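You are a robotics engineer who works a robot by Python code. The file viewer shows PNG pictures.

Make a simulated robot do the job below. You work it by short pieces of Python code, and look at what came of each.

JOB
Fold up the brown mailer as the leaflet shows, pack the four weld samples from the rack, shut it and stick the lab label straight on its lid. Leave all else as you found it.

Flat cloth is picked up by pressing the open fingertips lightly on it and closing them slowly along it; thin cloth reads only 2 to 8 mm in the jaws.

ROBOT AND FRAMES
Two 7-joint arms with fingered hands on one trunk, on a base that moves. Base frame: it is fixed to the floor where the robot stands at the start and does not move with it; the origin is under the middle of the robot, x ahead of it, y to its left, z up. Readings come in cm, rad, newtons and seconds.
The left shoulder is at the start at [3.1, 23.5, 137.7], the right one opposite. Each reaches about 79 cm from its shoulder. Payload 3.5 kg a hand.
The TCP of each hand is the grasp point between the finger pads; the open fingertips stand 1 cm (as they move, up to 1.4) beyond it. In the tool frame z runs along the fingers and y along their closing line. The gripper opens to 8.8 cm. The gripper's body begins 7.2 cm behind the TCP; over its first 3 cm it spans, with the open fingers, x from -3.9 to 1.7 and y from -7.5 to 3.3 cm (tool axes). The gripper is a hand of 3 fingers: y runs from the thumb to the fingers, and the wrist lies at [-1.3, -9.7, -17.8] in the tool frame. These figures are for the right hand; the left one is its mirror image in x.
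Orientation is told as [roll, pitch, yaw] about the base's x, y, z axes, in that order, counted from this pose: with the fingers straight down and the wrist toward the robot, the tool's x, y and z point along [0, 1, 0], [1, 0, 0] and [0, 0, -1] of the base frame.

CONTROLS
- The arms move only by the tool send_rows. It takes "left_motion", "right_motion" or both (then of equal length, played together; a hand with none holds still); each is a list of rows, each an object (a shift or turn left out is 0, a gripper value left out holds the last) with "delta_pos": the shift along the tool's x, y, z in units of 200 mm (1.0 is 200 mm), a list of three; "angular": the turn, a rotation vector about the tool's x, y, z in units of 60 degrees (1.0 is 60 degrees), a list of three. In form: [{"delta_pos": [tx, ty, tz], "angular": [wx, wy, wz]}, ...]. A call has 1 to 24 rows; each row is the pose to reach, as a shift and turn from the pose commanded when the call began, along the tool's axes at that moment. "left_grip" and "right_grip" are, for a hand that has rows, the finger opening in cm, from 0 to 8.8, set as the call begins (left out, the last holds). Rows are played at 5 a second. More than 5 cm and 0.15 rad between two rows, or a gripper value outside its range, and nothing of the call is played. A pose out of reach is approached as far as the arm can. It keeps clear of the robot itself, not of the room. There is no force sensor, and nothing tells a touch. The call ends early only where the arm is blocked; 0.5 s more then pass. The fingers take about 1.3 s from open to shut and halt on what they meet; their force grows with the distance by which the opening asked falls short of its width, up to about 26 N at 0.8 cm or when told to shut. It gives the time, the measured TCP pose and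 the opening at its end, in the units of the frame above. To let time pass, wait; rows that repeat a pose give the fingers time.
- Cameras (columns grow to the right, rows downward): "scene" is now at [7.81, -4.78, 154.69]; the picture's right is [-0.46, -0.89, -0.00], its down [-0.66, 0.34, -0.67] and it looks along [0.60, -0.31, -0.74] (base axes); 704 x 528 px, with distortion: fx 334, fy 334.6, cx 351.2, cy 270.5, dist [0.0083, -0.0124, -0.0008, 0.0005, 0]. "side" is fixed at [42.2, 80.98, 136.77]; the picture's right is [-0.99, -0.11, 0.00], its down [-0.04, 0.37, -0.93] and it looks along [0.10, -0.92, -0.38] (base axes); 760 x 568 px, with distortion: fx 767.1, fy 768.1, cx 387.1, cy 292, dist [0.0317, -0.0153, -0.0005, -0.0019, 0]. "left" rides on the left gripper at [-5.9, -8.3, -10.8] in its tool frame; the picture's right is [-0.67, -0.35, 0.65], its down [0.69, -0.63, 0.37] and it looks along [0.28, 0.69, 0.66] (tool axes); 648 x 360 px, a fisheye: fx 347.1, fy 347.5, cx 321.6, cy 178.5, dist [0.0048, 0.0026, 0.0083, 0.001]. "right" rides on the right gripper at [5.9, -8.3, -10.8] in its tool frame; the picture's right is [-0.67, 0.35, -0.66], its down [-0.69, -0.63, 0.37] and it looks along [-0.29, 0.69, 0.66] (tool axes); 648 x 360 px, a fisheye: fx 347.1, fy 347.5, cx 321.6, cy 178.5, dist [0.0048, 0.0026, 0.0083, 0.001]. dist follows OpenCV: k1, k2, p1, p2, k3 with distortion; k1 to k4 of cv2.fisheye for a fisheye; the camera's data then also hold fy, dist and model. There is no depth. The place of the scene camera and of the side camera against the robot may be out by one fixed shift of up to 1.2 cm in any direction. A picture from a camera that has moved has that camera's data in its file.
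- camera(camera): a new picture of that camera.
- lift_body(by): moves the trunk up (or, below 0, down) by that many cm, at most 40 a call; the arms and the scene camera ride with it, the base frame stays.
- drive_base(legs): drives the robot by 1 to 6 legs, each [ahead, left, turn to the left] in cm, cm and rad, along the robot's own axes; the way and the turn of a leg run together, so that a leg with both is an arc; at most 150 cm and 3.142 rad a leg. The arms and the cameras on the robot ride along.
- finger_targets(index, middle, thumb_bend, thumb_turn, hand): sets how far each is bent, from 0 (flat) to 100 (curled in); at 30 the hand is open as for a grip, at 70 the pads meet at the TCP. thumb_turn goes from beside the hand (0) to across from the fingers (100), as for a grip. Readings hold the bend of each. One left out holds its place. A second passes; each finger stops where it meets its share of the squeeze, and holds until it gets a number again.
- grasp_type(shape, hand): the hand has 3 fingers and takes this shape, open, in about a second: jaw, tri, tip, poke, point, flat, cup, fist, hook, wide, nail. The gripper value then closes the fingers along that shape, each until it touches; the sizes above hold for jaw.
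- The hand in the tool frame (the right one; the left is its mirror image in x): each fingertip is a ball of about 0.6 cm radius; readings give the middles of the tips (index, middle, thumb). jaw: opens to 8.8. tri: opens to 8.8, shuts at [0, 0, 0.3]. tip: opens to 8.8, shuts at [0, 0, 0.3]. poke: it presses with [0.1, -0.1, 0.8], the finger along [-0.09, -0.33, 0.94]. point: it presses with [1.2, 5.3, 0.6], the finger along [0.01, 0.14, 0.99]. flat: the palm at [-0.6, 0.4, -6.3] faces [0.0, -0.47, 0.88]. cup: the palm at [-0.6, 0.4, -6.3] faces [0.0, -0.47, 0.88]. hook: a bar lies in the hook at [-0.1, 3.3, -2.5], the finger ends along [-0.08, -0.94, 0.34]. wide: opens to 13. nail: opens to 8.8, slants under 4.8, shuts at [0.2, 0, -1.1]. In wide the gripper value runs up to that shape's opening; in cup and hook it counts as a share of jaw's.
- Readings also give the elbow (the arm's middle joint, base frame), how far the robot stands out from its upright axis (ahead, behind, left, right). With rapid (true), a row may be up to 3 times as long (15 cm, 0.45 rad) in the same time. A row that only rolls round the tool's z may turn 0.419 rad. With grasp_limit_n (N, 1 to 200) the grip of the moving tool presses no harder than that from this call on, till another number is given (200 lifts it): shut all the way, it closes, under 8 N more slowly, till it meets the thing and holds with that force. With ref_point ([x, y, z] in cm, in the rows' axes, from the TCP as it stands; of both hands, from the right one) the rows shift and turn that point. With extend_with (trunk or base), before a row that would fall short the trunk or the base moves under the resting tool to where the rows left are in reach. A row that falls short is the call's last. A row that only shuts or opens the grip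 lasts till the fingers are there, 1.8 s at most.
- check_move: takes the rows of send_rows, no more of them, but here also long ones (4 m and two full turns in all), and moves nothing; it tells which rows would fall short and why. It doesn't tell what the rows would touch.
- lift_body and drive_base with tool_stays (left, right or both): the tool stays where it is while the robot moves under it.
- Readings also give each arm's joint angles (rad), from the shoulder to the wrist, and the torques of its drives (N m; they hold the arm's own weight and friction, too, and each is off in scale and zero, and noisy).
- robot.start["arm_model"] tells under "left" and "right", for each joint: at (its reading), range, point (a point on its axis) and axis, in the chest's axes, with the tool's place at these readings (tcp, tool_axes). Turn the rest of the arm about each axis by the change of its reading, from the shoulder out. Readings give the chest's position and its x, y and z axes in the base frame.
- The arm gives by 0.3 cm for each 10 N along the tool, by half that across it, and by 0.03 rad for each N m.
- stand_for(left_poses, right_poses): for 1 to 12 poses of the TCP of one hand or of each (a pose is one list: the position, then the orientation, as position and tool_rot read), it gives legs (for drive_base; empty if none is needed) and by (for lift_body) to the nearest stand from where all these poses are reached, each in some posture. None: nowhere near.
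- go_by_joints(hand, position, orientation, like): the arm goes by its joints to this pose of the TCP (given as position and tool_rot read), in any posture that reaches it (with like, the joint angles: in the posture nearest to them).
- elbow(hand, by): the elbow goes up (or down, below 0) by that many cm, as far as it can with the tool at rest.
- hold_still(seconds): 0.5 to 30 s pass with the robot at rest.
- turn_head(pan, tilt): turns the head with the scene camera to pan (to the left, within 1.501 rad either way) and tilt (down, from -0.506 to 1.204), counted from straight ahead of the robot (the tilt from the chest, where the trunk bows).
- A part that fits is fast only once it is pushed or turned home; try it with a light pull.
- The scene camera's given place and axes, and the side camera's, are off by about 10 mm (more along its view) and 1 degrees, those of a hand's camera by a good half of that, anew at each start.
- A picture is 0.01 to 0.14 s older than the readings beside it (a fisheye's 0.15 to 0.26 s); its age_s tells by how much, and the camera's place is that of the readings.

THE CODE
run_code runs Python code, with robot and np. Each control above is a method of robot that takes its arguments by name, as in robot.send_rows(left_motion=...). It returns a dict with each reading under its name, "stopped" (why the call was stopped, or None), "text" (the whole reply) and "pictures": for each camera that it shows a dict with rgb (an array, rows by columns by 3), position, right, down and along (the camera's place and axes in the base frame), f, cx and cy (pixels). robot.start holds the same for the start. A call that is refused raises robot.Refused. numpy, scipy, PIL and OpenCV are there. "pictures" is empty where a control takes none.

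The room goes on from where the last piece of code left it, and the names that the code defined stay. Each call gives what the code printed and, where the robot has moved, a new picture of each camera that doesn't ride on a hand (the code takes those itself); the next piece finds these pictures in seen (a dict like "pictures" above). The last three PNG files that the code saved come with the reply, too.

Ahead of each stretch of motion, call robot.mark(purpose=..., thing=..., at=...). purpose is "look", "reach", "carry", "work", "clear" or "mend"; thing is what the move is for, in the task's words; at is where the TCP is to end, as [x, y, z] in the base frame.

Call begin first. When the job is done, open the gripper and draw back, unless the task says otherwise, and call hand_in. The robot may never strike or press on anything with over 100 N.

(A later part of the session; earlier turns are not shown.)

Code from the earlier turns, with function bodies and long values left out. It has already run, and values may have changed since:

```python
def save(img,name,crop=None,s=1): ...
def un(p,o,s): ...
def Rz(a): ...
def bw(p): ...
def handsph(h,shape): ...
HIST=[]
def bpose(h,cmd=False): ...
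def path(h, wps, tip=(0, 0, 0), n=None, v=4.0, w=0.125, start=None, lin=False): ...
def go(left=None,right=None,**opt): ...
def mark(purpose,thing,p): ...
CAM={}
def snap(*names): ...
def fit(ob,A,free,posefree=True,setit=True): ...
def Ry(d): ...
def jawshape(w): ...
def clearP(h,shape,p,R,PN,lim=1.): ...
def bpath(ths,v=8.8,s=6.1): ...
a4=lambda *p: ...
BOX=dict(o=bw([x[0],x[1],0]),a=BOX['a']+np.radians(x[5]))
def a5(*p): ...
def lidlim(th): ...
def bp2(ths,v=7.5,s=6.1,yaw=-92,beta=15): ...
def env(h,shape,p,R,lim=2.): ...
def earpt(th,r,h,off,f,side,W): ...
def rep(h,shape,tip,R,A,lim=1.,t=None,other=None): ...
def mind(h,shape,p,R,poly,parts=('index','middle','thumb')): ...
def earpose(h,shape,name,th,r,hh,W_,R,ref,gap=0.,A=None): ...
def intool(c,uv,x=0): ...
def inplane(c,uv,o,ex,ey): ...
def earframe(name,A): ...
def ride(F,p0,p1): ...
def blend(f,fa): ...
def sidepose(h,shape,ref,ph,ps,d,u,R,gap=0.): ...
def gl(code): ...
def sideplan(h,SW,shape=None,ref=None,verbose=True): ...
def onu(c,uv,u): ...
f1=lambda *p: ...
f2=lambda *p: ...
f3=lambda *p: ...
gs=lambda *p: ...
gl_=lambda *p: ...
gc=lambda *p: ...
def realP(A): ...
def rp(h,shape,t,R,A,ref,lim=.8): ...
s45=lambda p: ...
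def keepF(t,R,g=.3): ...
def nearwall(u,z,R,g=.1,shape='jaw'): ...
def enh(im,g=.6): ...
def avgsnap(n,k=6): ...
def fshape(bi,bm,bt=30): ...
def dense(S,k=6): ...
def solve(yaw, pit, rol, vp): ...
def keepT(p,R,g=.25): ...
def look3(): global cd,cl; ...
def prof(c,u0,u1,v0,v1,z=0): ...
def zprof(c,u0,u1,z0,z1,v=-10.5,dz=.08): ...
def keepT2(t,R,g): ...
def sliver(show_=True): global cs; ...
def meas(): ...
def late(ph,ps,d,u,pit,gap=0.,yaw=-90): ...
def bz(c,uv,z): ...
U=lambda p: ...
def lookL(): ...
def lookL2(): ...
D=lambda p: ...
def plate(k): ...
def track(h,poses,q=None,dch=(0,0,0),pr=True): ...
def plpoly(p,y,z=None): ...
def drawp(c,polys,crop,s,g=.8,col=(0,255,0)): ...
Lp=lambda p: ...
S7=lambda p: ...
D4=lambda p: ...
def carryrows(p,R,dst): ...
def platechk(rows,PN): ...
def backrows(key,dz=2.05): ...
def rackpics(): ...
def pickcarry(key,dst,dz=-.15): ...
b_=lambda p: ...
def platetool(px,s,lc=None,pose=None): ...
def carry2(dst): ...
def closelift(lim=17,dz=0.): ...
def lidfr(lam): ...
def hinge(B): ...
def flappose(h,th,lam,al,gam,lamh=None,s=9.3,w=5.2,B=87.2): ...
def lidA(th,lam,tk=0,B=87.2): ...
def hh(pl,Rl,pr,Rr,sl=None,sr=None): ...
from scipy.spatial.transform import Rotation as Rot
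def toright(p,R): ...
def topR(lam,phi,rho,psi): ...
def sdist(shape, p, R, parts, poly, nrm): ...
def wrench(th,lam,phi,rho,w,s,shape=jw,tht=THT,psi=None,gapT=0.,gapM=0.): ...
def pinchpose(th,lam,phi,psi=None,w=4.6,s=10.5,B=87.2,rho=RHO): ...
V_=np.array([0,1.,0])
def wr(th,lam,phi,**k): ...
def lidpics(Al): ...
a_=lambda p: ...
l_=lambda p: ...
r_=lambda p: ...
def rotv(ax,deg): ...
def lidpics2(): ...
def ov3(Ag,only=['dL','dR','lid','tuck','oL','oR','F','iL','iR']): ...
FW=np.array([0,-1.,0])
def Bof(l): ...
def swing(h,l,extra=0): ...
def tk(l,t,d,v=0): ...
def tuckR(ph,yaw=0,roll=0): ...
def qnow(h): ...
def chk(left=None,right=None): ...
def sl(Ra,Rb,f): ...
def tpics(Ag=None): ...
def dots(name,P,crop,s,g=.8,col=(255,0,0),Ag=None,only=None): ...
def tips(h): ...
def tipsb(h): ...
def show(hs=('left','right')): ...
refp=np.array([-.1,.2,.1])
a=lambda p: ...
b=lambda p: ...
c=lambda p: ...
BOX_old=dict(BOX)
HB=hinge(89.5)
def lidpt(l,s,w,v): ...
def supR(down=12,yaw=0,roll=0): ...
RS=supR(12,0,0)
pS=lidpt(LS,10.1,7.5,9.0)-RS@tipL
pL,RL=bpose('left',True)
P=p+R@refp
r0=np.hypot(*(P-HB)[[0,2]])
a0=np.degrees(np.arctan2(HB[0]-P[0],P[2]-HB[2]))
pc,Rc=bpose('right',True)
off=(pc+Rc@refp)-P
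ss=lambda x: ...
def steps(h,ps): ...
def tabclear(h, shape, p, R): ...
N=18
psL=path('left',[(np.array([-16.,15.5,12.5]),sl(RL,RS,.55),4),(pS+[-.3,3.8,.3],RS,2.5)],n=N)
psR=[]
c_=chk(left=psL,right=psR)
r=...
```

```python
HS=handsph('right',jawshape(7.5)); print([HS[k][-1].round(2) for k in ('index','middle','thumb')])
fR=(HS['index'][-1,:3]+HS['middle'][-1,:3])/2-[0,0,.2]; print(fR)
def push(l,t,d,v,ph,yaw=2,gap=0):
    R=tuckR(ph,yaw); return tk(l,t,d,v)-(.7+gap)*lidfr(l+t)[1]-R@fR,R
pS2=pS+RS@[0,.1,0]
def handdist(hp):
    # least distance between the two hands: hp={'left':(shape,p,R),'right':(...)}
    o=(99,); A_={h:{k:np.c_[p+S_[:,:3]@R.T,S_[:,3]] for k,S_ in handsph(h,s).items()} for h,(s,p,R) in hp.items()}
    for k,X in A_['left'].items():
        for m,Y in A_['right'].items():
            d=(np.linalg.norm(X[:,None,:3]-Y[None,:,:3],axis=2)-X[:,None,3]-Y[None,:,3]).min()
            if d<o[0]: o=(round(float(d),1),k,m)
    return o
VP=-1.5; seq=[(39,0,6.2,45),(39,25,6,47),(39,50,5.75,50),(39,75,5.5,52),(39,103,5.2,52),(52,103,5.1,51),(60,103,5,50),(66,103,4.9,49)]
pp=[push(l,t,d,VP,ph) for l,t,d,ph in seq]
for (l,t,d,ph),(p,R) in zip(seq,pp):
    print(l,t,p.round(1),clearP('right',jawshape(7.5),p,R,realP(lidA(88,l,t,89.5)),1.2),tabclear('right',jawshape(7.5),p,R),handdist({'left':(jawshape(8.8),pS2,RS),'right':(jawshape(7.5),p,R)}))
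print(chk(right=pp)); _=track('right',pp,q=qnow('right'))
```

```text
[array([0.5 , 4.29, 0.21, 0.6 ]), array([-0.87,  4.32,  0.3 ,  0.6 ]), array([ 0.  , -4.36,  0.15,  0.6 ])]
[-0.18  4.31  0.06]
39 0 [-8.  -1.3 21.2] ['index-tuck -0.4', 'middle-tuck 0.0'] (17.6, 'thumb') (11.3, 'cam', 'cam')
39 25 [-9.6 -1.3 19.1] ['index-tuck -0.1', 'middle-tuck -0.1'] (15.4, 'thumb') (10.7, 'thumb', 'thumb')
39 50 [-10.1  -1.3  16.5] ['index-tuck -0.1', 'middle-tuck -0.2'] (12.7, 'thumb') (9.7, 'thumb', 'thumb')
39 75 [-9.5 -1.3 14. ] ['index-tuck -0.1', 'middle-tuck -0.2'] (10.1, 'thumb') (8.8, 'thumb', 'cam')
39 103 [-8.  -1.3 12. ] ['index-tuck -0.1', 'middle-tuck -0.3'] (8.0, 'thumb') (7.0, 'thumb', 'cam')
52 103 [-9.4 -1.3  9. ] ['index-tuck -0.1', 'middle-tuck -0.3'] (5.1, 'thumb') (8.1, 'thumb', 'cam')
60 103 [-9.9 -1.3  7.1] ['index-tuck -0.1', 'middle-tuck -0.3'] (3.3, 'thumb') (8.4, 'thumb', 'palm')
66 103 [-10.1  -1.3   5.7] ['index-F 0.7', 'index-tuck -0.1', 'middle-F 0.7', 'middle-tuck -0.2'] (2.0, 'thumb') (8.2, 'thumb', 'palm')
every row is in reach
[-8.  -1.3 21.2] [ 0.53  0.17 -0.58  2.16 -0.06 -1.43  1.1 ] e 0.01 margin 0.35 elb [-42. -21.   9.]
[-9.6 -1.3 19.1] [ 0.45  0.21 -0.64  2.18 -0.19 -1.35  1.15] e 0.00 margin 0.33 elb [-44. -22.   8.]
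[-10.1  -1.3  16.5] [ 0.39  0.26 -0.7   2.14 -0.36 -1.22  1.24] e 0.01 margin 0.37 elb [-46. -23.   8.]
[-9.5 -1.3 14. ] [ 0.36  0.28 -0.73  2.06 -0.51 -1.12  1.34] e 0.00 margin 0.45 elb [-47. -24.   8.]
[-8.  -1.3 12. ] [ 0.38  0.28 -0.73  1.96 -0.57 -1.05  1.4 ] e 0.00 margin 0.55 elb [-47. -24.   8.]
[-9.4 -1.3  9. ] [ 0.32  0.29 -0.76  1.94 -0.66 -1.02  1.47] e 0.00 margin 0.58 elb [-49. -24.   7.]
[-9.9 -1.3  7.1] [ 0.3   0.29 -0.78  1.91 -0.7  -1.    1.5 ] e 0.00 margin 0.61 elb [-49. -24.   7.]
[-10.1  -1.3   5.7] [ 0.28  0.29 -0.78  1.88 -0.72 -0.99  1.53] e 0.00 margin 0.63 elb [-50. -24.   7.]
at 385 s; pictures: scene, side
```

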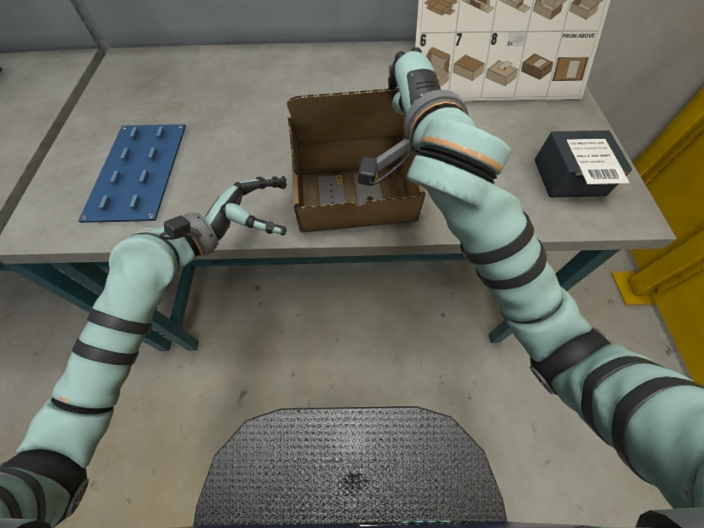

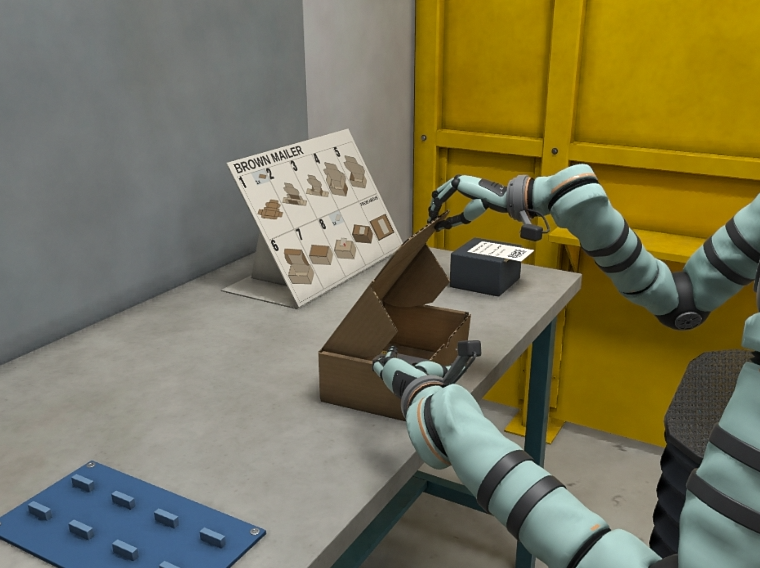

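```python
mark('reach','left dust flap: fingers under its edge to prop the lid',pS2)
r=go(left=path('left',[(pS2,RS,1.4)])); print(r['stopped']); show(('left',))
pc,Rc=bpose('right',True); p0,R0_=push(38,0,6.2,VP,44,gap=.5)
ps=[(pc+(p0-pc)*f*np.array([1,f,1]),sl(Rc,R0_,f)) for f in (.08,.28,.52,.78,1.)]
ps[-1]=(p0,R0_)
for t in (6,14,23,32,41,50): ps.append(push(39,t,6.2-t*.009,VP,45+t*.1))
mark('work','mailer tuck: fold it in',ps[-1][0])
r=go(right=ps,right_grip=7.5); print(r['stopped']); show(); tpics(lidA(88,39,50,89))
```

```text
None
left wide tcp [-9.36  9.12 10.52] err [ 0.06 -0.08  0.11] 0.006 w 8.08 bend [31.0, 31.0, 36.0, 97.0]
   tips [[-4.59, 8.73, 10.96], [-4.5, 8.95, 9.49], [-14.35, 9.01, 10.46]] tool [[-0.49, 4.77, 0.29], [0.99, 4.86, 0.37], [0.02, -4.99, 0.12]]
   q [0.229, 0.333, -0.227, 1.852, 1.358, -0.726, 0.848] elbow [-45.1  38.8   7.5]
None
left wide tcp [-9.51  9.28 10.34] err [-0.09  0.08 -0.07] 0.009 w 8.18 bend [30.0, 31.0, 36.0, 97.0]
   tips [[-4.47, 9.02, 10.75], [-4.64, 9.24, 9.2], [-14.5, 9.17, 10.33]] tool [[-0.49, 5.03, 0.16], [1.08, 4.87, 0.26], [0.02, -4.99, 0.12]]
   q [0.23, 0.333, -0.225, 1.848, 1.356, -0.73, 0.859] elbow [-45.1  38.8   7.5]
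right jaw tcp [-10.15  -1.11  16.79] err [-0.07  0.21  0.27] 0.007 w 7.52 bend [36.0, 35.0, 36.0, 98.0]
   tips [[-7.11, -0.5, 20.01], [-7.03, -1.97, 20.0], [-12.82, -1.11, 13.26]] tool [[0.59, 4.42, 0.3], [-0.88, 4.46, 0.33], [0.0, -4.42, 0.2]]
   q [0.414, 0.272, -0.728, 2.147, -0.356, -1.265, 1.274] elbow [-45.6 -23.4   8.3]
at 389 s; pictures: scene, side, a.png, b.png, c.png
```

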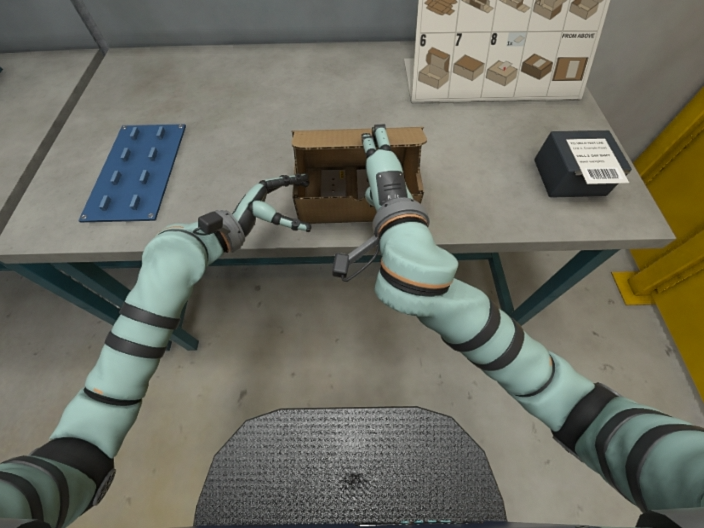

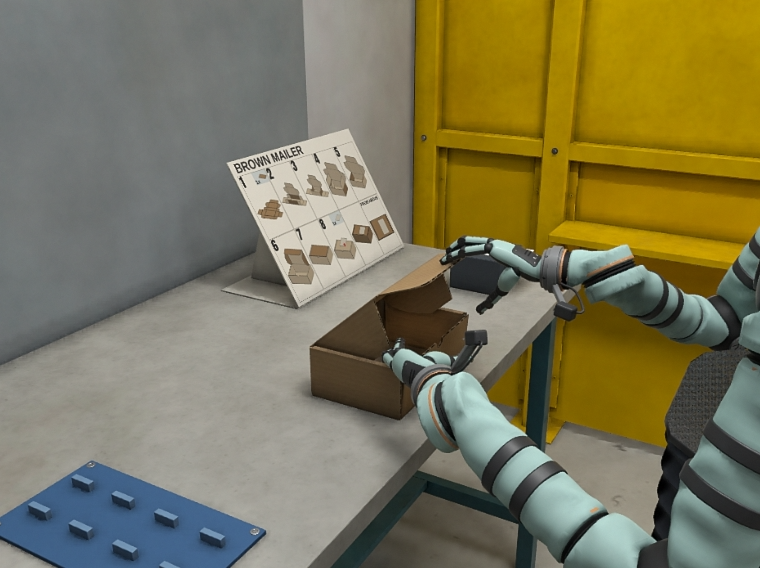

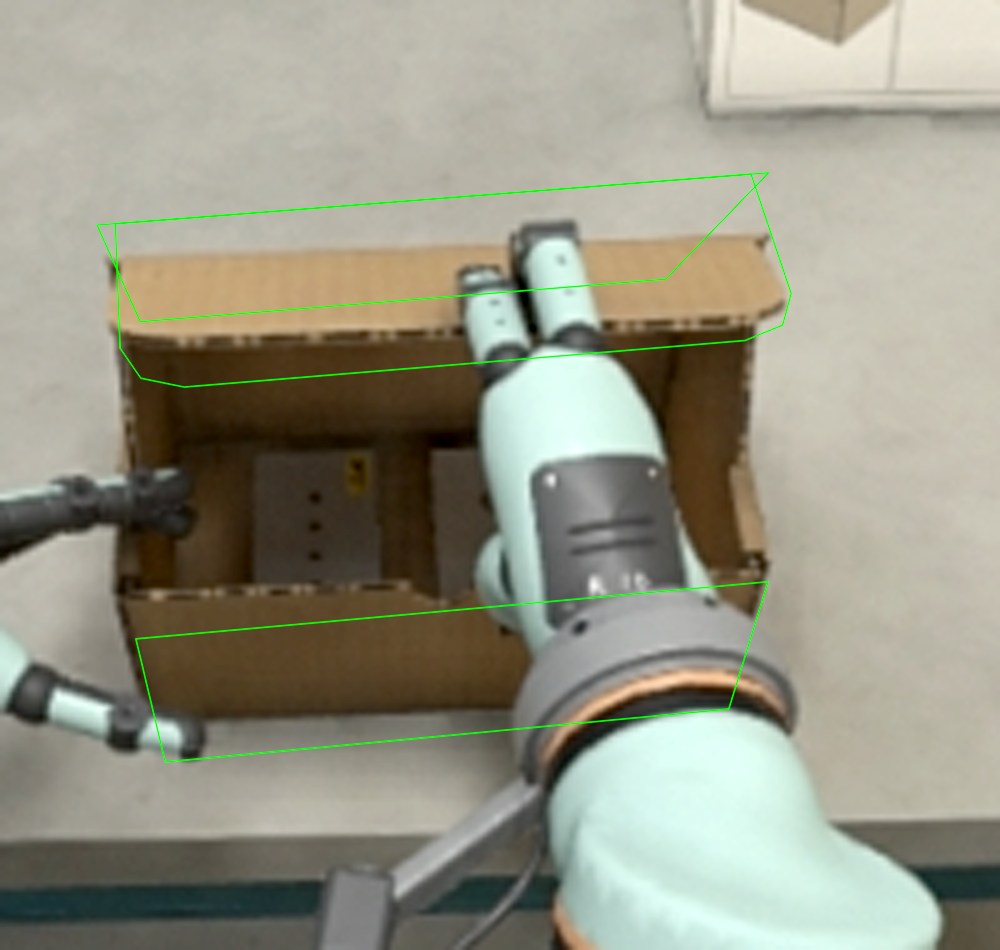

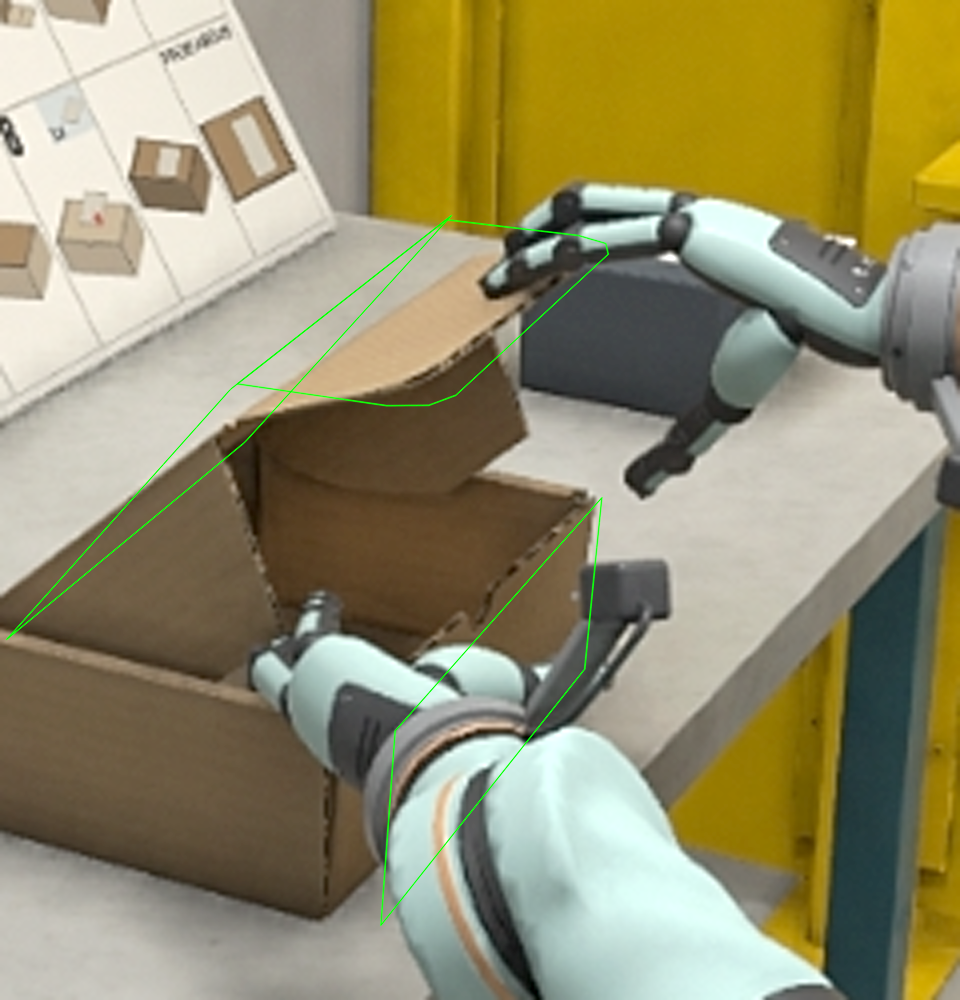

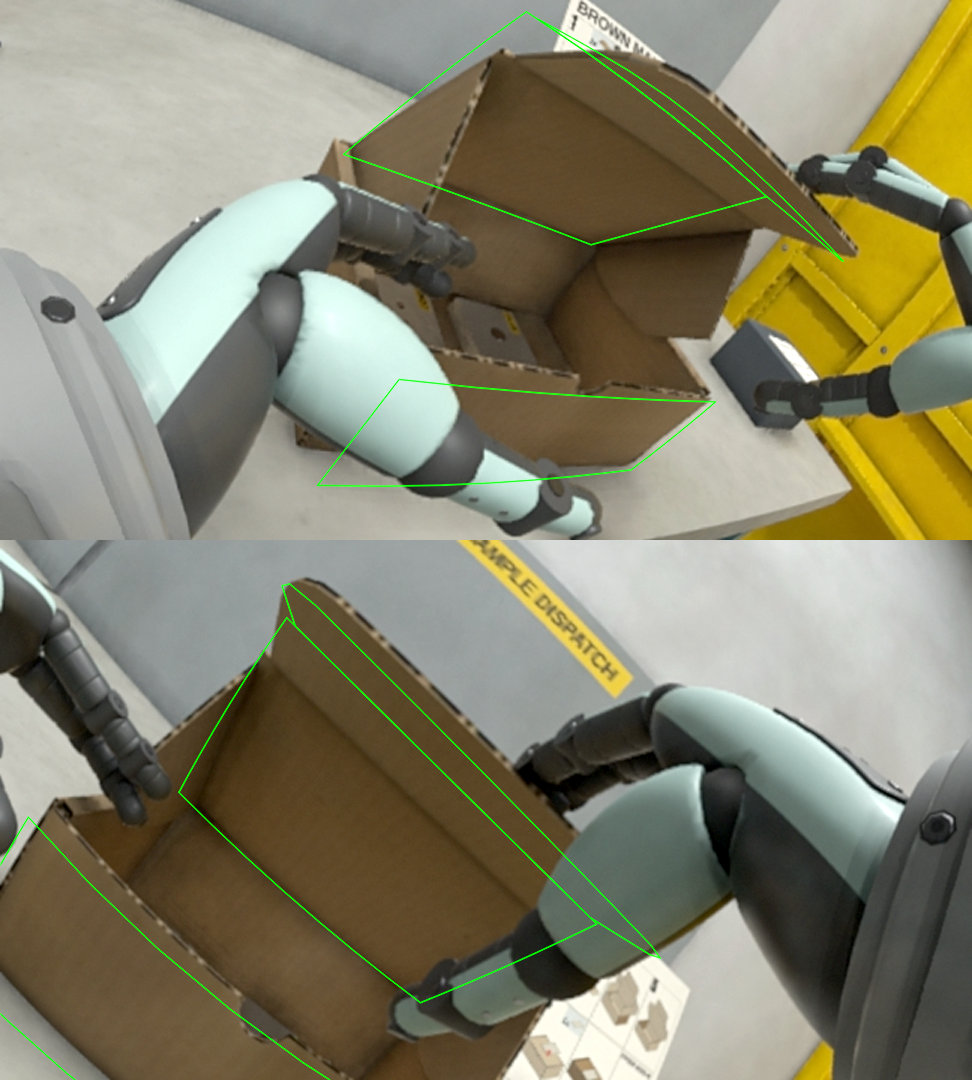

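```python
save(enh(CAM['scene']['rgb'],.7),'a.png',(280,112,440,237),6.2)
save(enh(CAM['side']['rgb'],.75),'b.png',(300,240,500,430),5)
save(enh(CAM['left']['rgb'],.65),'c.png',(180,10,600,330),2.4)
```

```text
at 389 s; pictures: a.png, b.png, c.png
```

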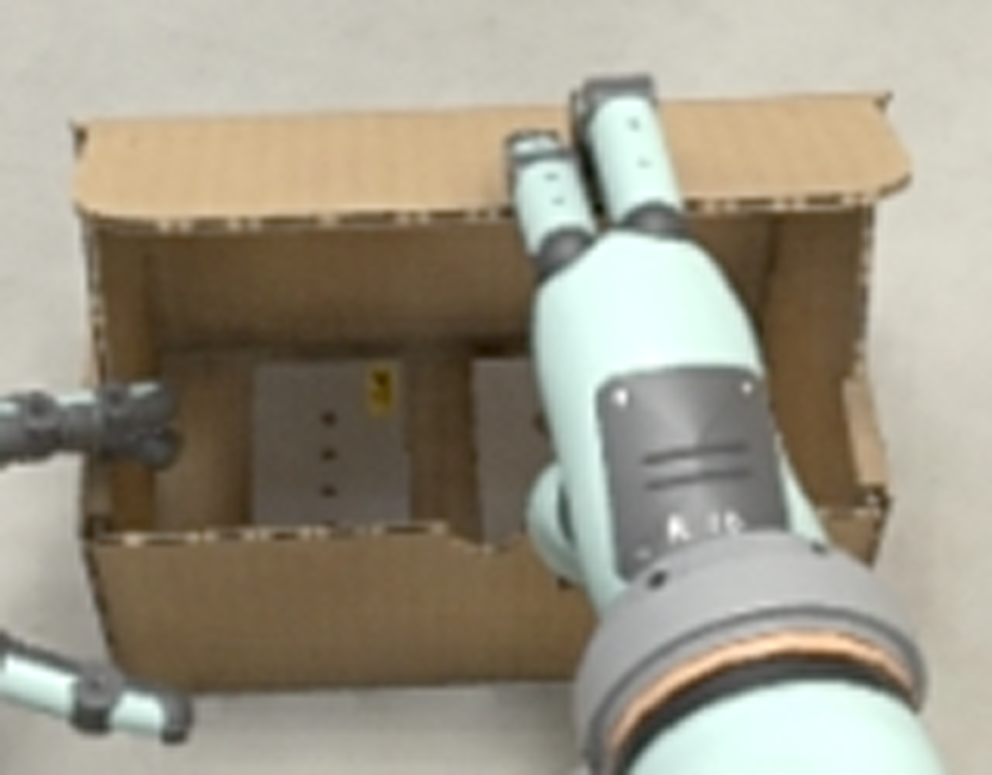

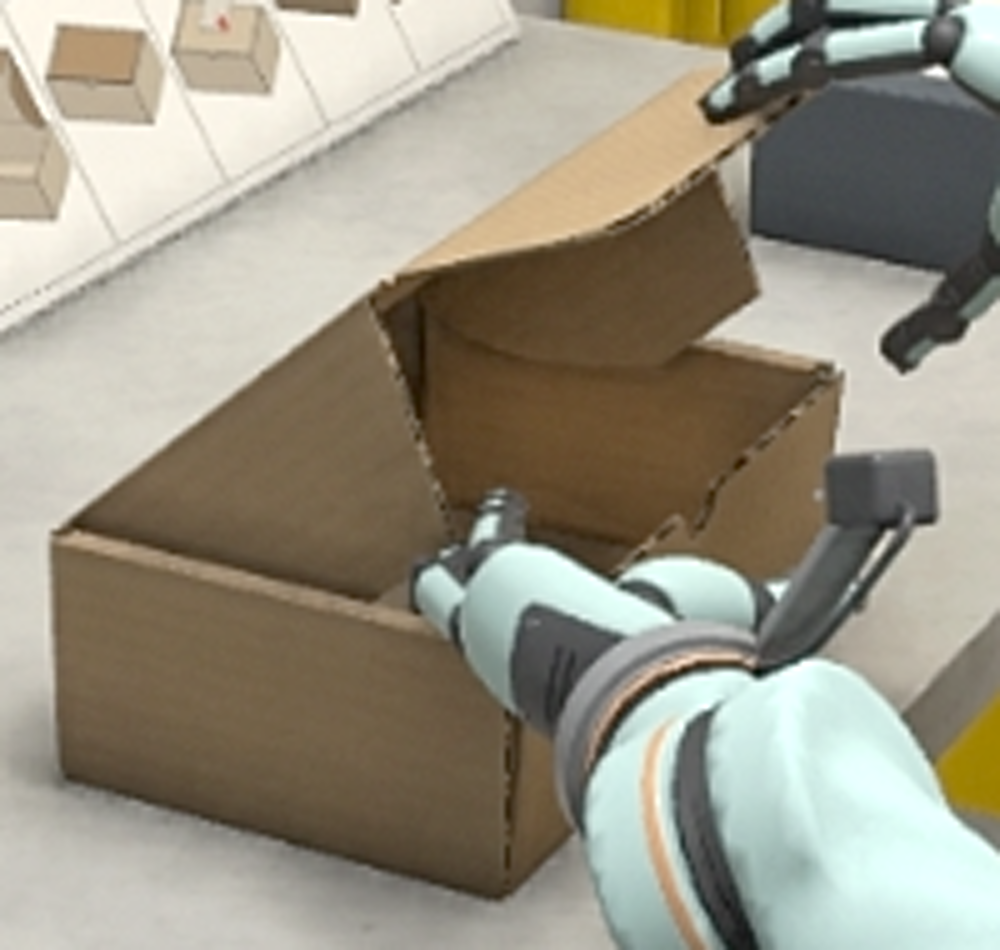

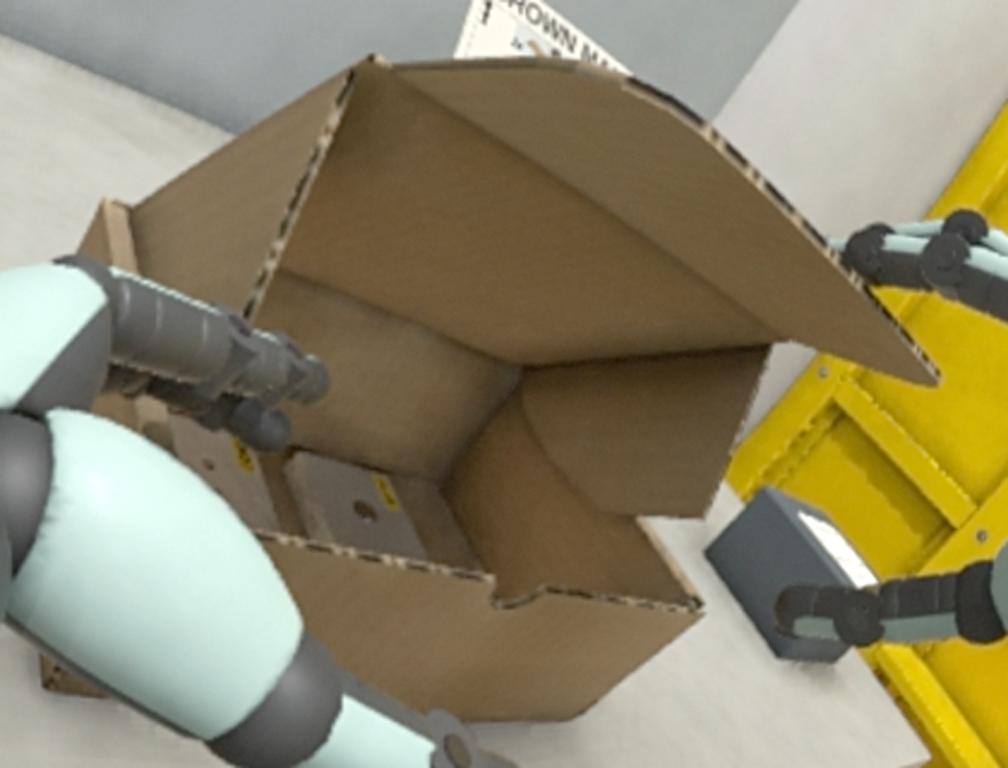

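```python
S,Sd,Lc,Rc_=CAM['scene'],CAM['side'],CAM['left'],CAM['right']
a=lambda p:un(p,(280,112),6.2); b=lambda p:un(p,(300,240),5); c=lambda p:un(p,(180,10),2.4)
ob=[(S,'F',2,a((92,541))),(S,'F',3,a((884,510))),(S,'lid',3,a((890,94))),(S,'lid',2,a((72,124))),
 (Sd,'oL',1,b((63,777))),(Sd,'oL',0,b((500,898))),(Sd,'oL',2,b((52,535))),(Sd,'F',3,b((842,377))),(Sd,'lid',2,b((388,281))),(Sd,'dR',5,b((758,292))),
 (Lc,'F',3,c((702,610))),(Lc,'F',0,c((575,717))),(Lc,'lid',2,c((374,58))),(Lc,'lid',0,c((523,364))),(Lc,'oL',2,c((104,200))),(Lc,'dR',5,c((705,516))),(Lc,'oL',0,c((46,688)))]
Af=fit(ob,lidA(89,49,25,89),['B','lid','F']); print(BOX)
lam=Af['lid']-(90-Af['B']); print('lam',lam)
HB=hinge(Af['B']); C=HB+14.45*lidfr(lam)[0]
p,R=bpose('right'); P=tipsb('right')[:2].mean(0)-.2*R[:,2]; dd=np.hypot(*(P-C)[[0,2]]); ph=np.degrees(np.arctan2(C[0]-P[0],P[2]-C[2])+np.arcsin(.7/dd)); print(P,'d',dd,'phi',ph,'tau',ph-lam)
L,n=lidfr(lam); print('left tips s,w',[((t-HB)@L,(t-HB)@n,t[1]) for t in tipsb('left')[:2]])
Af['tuck']=ph-lam; tpics(Af); show()
print(len(HIST), type(HIST[-1]), HIST[-1].keys() if hasattr(HIST[-1],'keys') else None)
```

```text
shift [ 1.25 -0.28  0.  ] turn -3.66 {'B': 90.2, 'lid': 47.7, 'F': 85.9} res [0.8 1.1 1.2 1.1 0.4 1.2 0.4 1.4 1.3 0.2 0.5 2.8 2.1 1.9 3.6 0.2 1.7]
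{'o': array([ 52.7 , -26.43,  80.32]), 'a': np.float64(-0.375775713827826)}
lam 47.900000000000006
[-8.39 -1.5  20.13] d 5.8088051469918245 phi 69.27410029182518 tau 21.374100291825172
left tips s,w [(np.float64(12.234785650380434), np.float64(7.008612826707505), np.float64(8.918424666025029)), (np.float64(11.328147129827782), np.float64(8.287300588523722), np.float64(9.126905362569168))]
left wide tcp [-11.34   8.85  10.34] err [-0.09  0.07 -0.07] 0.009 w 8.18 bend [30.0, 31.0, 36.0, 97.0]
   tips [[-6.3, 8.92, 10.75], [-6.49, 9.13, 9.2], [-16.32, 8.42, 10.33]] tool [[-0.49, 5.03, 0.16], [1.08, 4.87, 0.26], [0.02, -4.99, 0.12]]
   q [0.23, 0.333, -0.225, 1.848, 1.356, -0.73, 0.859] elbow [-48.8  36.1   7.5]
right jaw tcp [-11.32  -1.56  16.79] err [-0.08  0.2   0.27] 0.007 w 7.52 bend [36.0, 35.0, 36.0, 98.0]
   tips [[-8.33, -0.76, 20.01], [-8.15, -2.22, 20.0], [-13.98, -1.72, 13.26]] tool [[0.59, 4.42, 0.3], [-0.88, 4.46, 0.33], [0.0, -4.42, 0.2]]
   q [0.414, 0.272, -0.728, 2.147, -0.356, -1.265, 1.274] elbow [-45.3 -26.1   8.3]
128 <class 'dict'> dict_keys(['stopped', 'text', 'clock', 'left_position', 'left_tool_rot', 'left_gripper_width', 'left_shape', 'left_bend', 'left_fingertips', 'left_joint angles', 'left_joint torques', 'left_elbow', 'right_position', 'right_tool_rot', 'right_gripper_width', 'right_shape', 'right_bend', 'right_fingertips', 'right_joint angles', 'right_joint torques', 'right_elbow', 'trunk travel left (down, up)', 'robot x, y, heading', 'stands out', 'chest position', 'chest axes', 'head pan, tilt', 'arm_model', 'taken', "left joints allow a turn about the tool's z of", "right joints allow a turn about the tool's z of"])
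at 390 s; pictures: a.png, b.png, c.png
```

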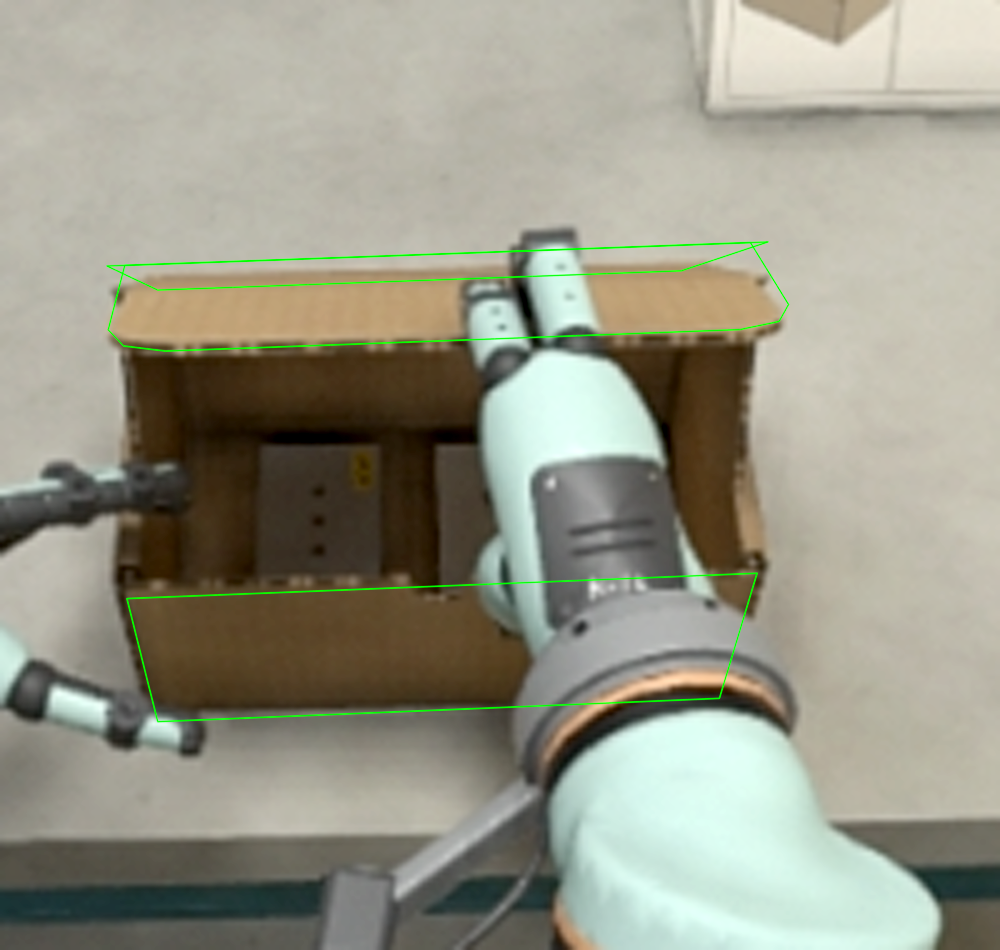

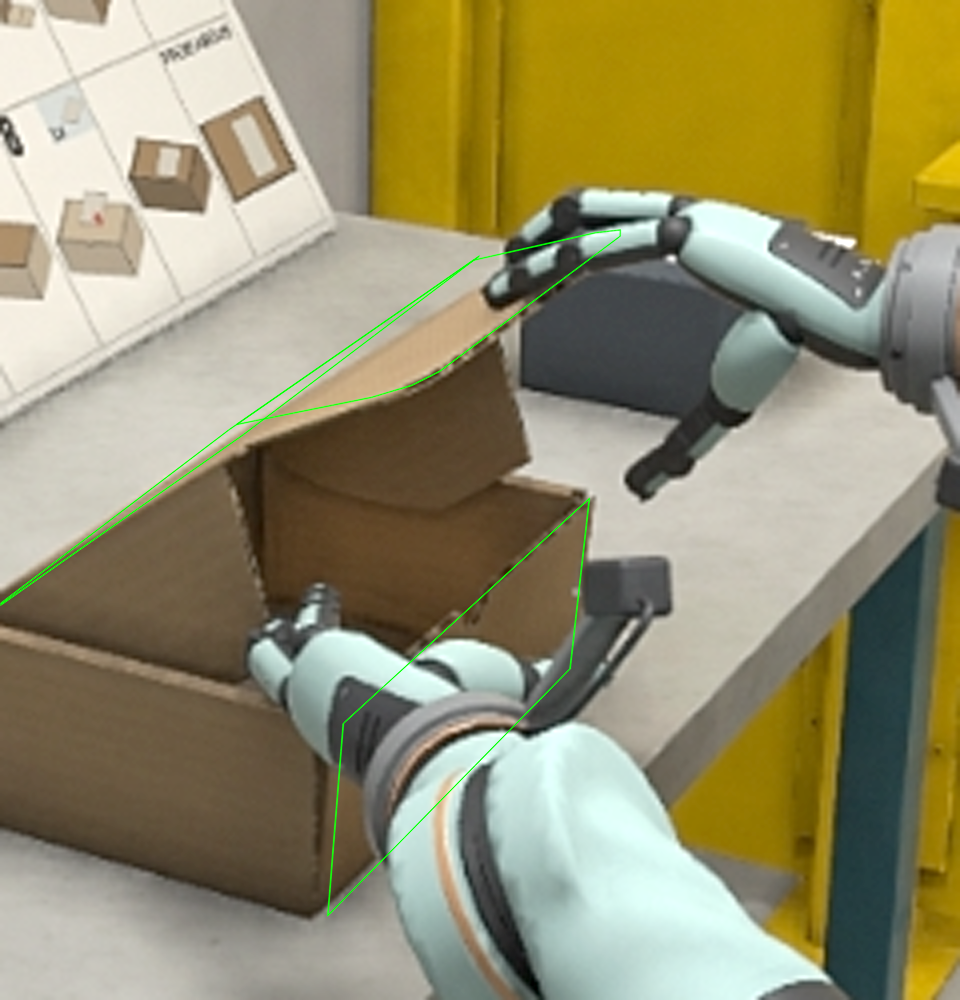

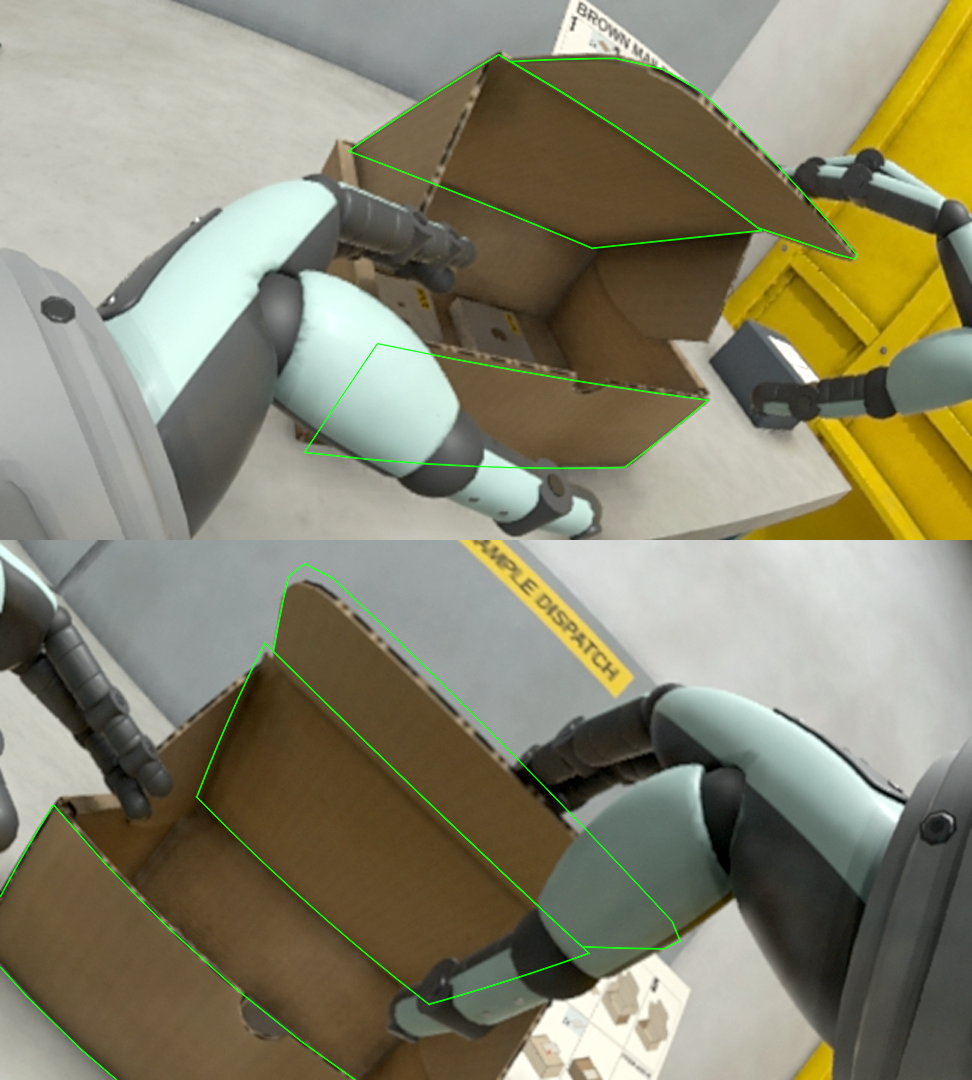

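```python
avgsnap('scene',3); snap('side','left','right')
r=robot.camera(camera='left'); print([k for k in r.keys()][:12]); print(r.get('clock'), r.get('left_fingertips'), r.get('left_bend'), r.get('right_fingertips'))
save(enh(CAM['scene']['rgb'],.7),'a.png',(280,112,440,237),6.2)
save(enh(CAM['side']['rgb'],.75),'b.png',(300,240,500,430),5)
save(np.vstack([enh(CAM['left']['rgb'],.65)[20:290,150:620],enh(CAM['right']['rgb'],.65)[0:300,0:470]]),'c.png',None,2)
```

```text
['stopped', 'text', 'taken', 'pictures']
None None None None
at 390 s; pictures: a.png, b.png, c.png
```

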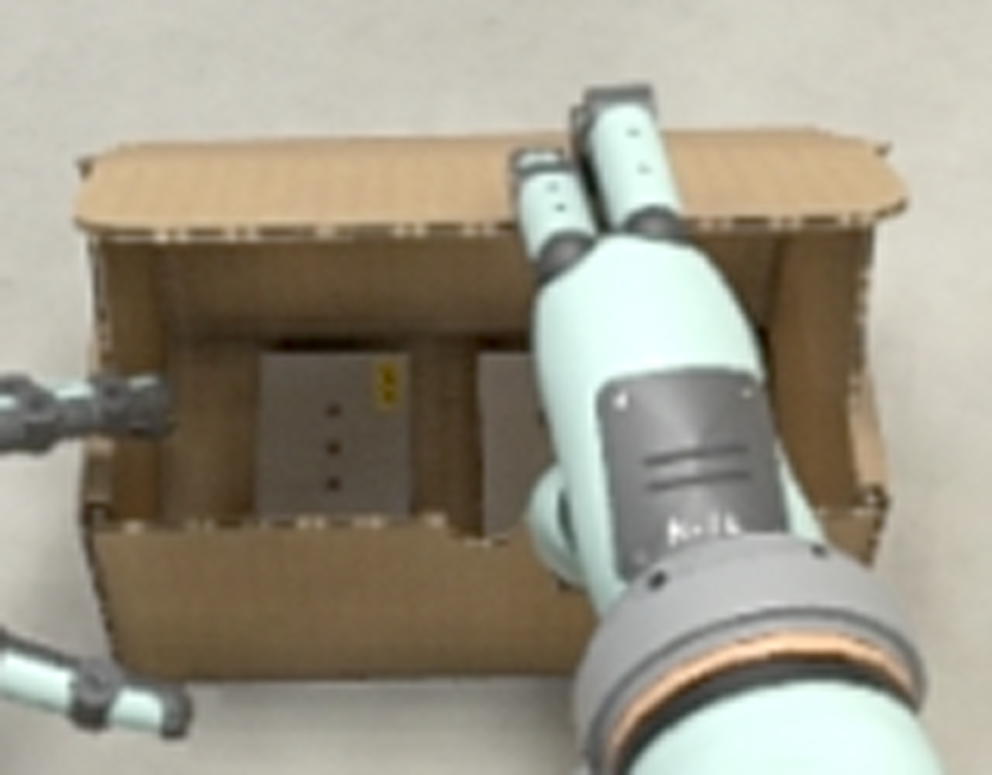

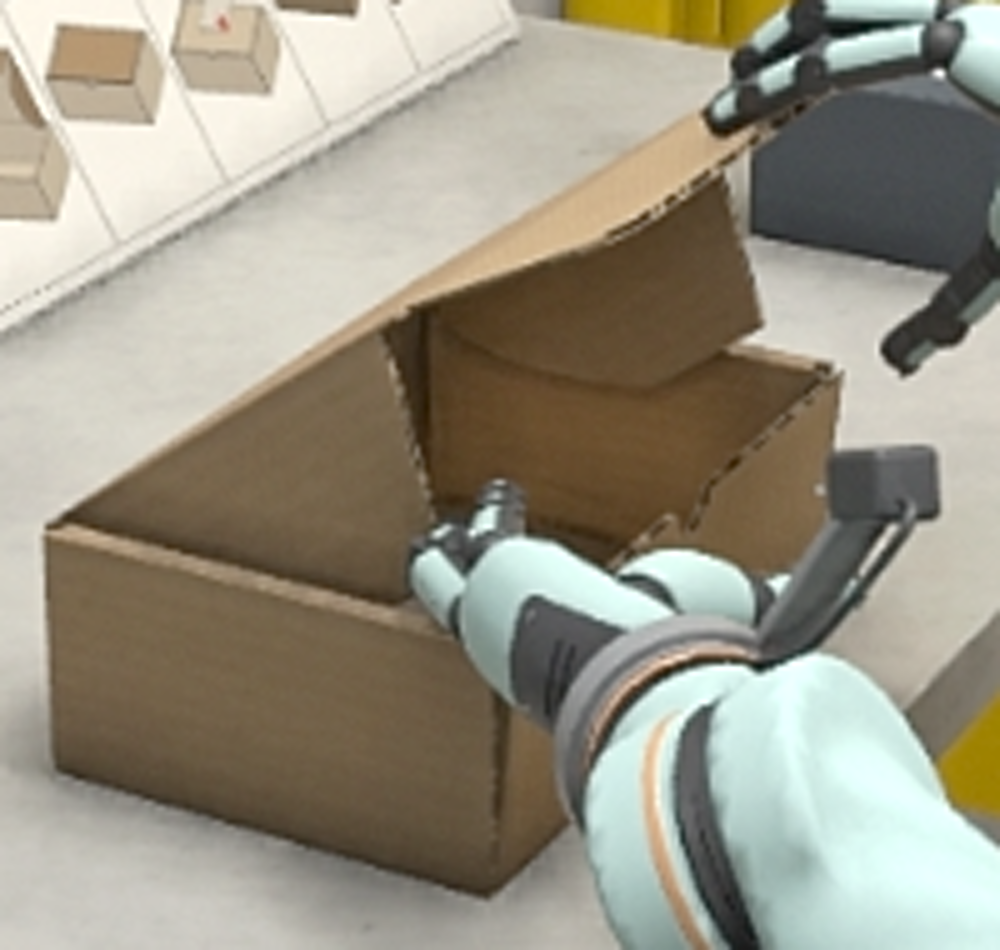

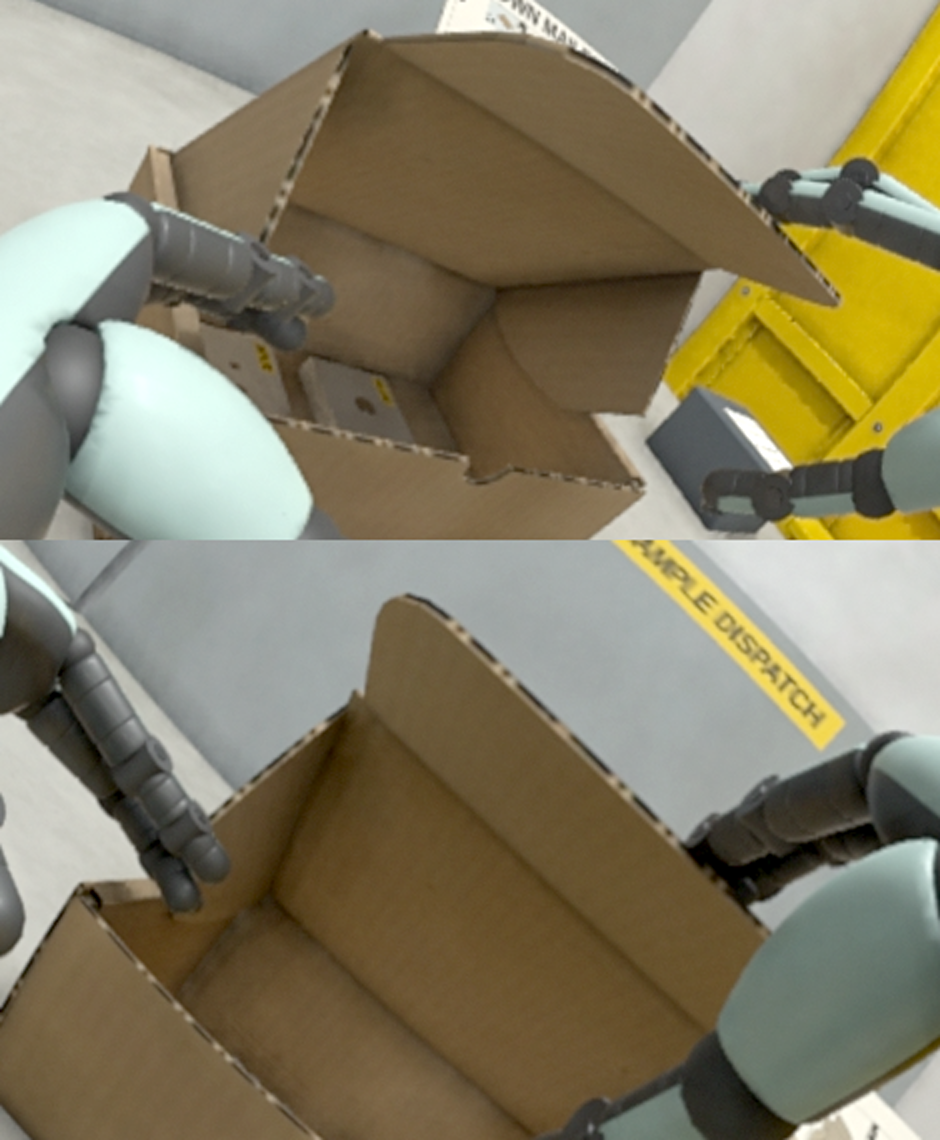

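```python
S,Sd=CAM['scene'],CAM['side']
ob=[(S,'F',2,a((96,530))),(S,'F',3,a((884,510))),(S,'F',1,a((123,681))),(S,'lid',3,a((888,148))),(S,'lid',2,a((80,163))),(S,'tuck',4,a((150,233))),(S,'tuck',5,a((830,221))),
 (Sd,'oL',1,b((56,771))),(Sd,'oL',0,b((488,896))),(Sd,'oL',2,b((47,528))),(Sd,'F',3,b((842,376))),(Sd,'lid',2,b((410,310))),(Sd,'dR',5,b((762,326))),(Sd,'tuck',4,b((648,222)))]
Af=fit(ob,lidA(89,53,12,90),['B','lid','tuck']); print(BOX)
lam=Af['lid']-(90-Af['B']); print('lam',lam); HB=hinge(Af['B']); tpics(Af); show()
```

```text
shift [ 0.13 -0.15  0.  ] turn -1.38 {'B': 89.6, 'lid': 52.6, 'tuck': 10.6} res [0.4 1.5 1.7 0.3 0.5 2.  3.6 0.8 1.  0.4 1.3 3.4 1.2 1. ]
{'o': array([ 52.77, -26.61,  80.32]), 'a': np.float64(-0.39989460897718127)}
lam 52.199999999999996
left wide tcp [-11.69   8.72  10.34] err [-0.1   0.07 -0.07] 0.009 w 8.18 bend [30.0, 31.0, 36.0, 97.0]
   tips [[-6.65, 8.91, 10.75], [-6.84, 9.11, 9.2], [-16.65, 8.17, 10.33]] tool [[-0.49, 5.03, 0.16], [1.08, 4.87, 0.26], [0.02, -4.99, 0.12]]
   q [0.23, 0.333, -0.225, 1.848, 1.356, -0.73, 0.859] elbow [-49.8  35.    7.5]
right jaw tcp [-11.41  -1.69  16.79] err [-0.09  0.2   0.27] 0.007 w 7.52 bend [36.0, 35.0, 36.0, 98.0]
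   tips [[-8.44, -0.82, 20.01], [-8.23, -2.27, 20.0], [-14.07, -1.92, 13.26]] tool [[0.59, 4.42, 0.3], [-0.88, 4.46, 0.33], [0.0, -4.42, 0.2]]
   q [0.414, 0.272, -0.728, 2.147, -0.356, -1.265, 1.274] elbow [-44.8 -27.    8.3]
at 390 s; pictures: a.png, b.png, c.png
```

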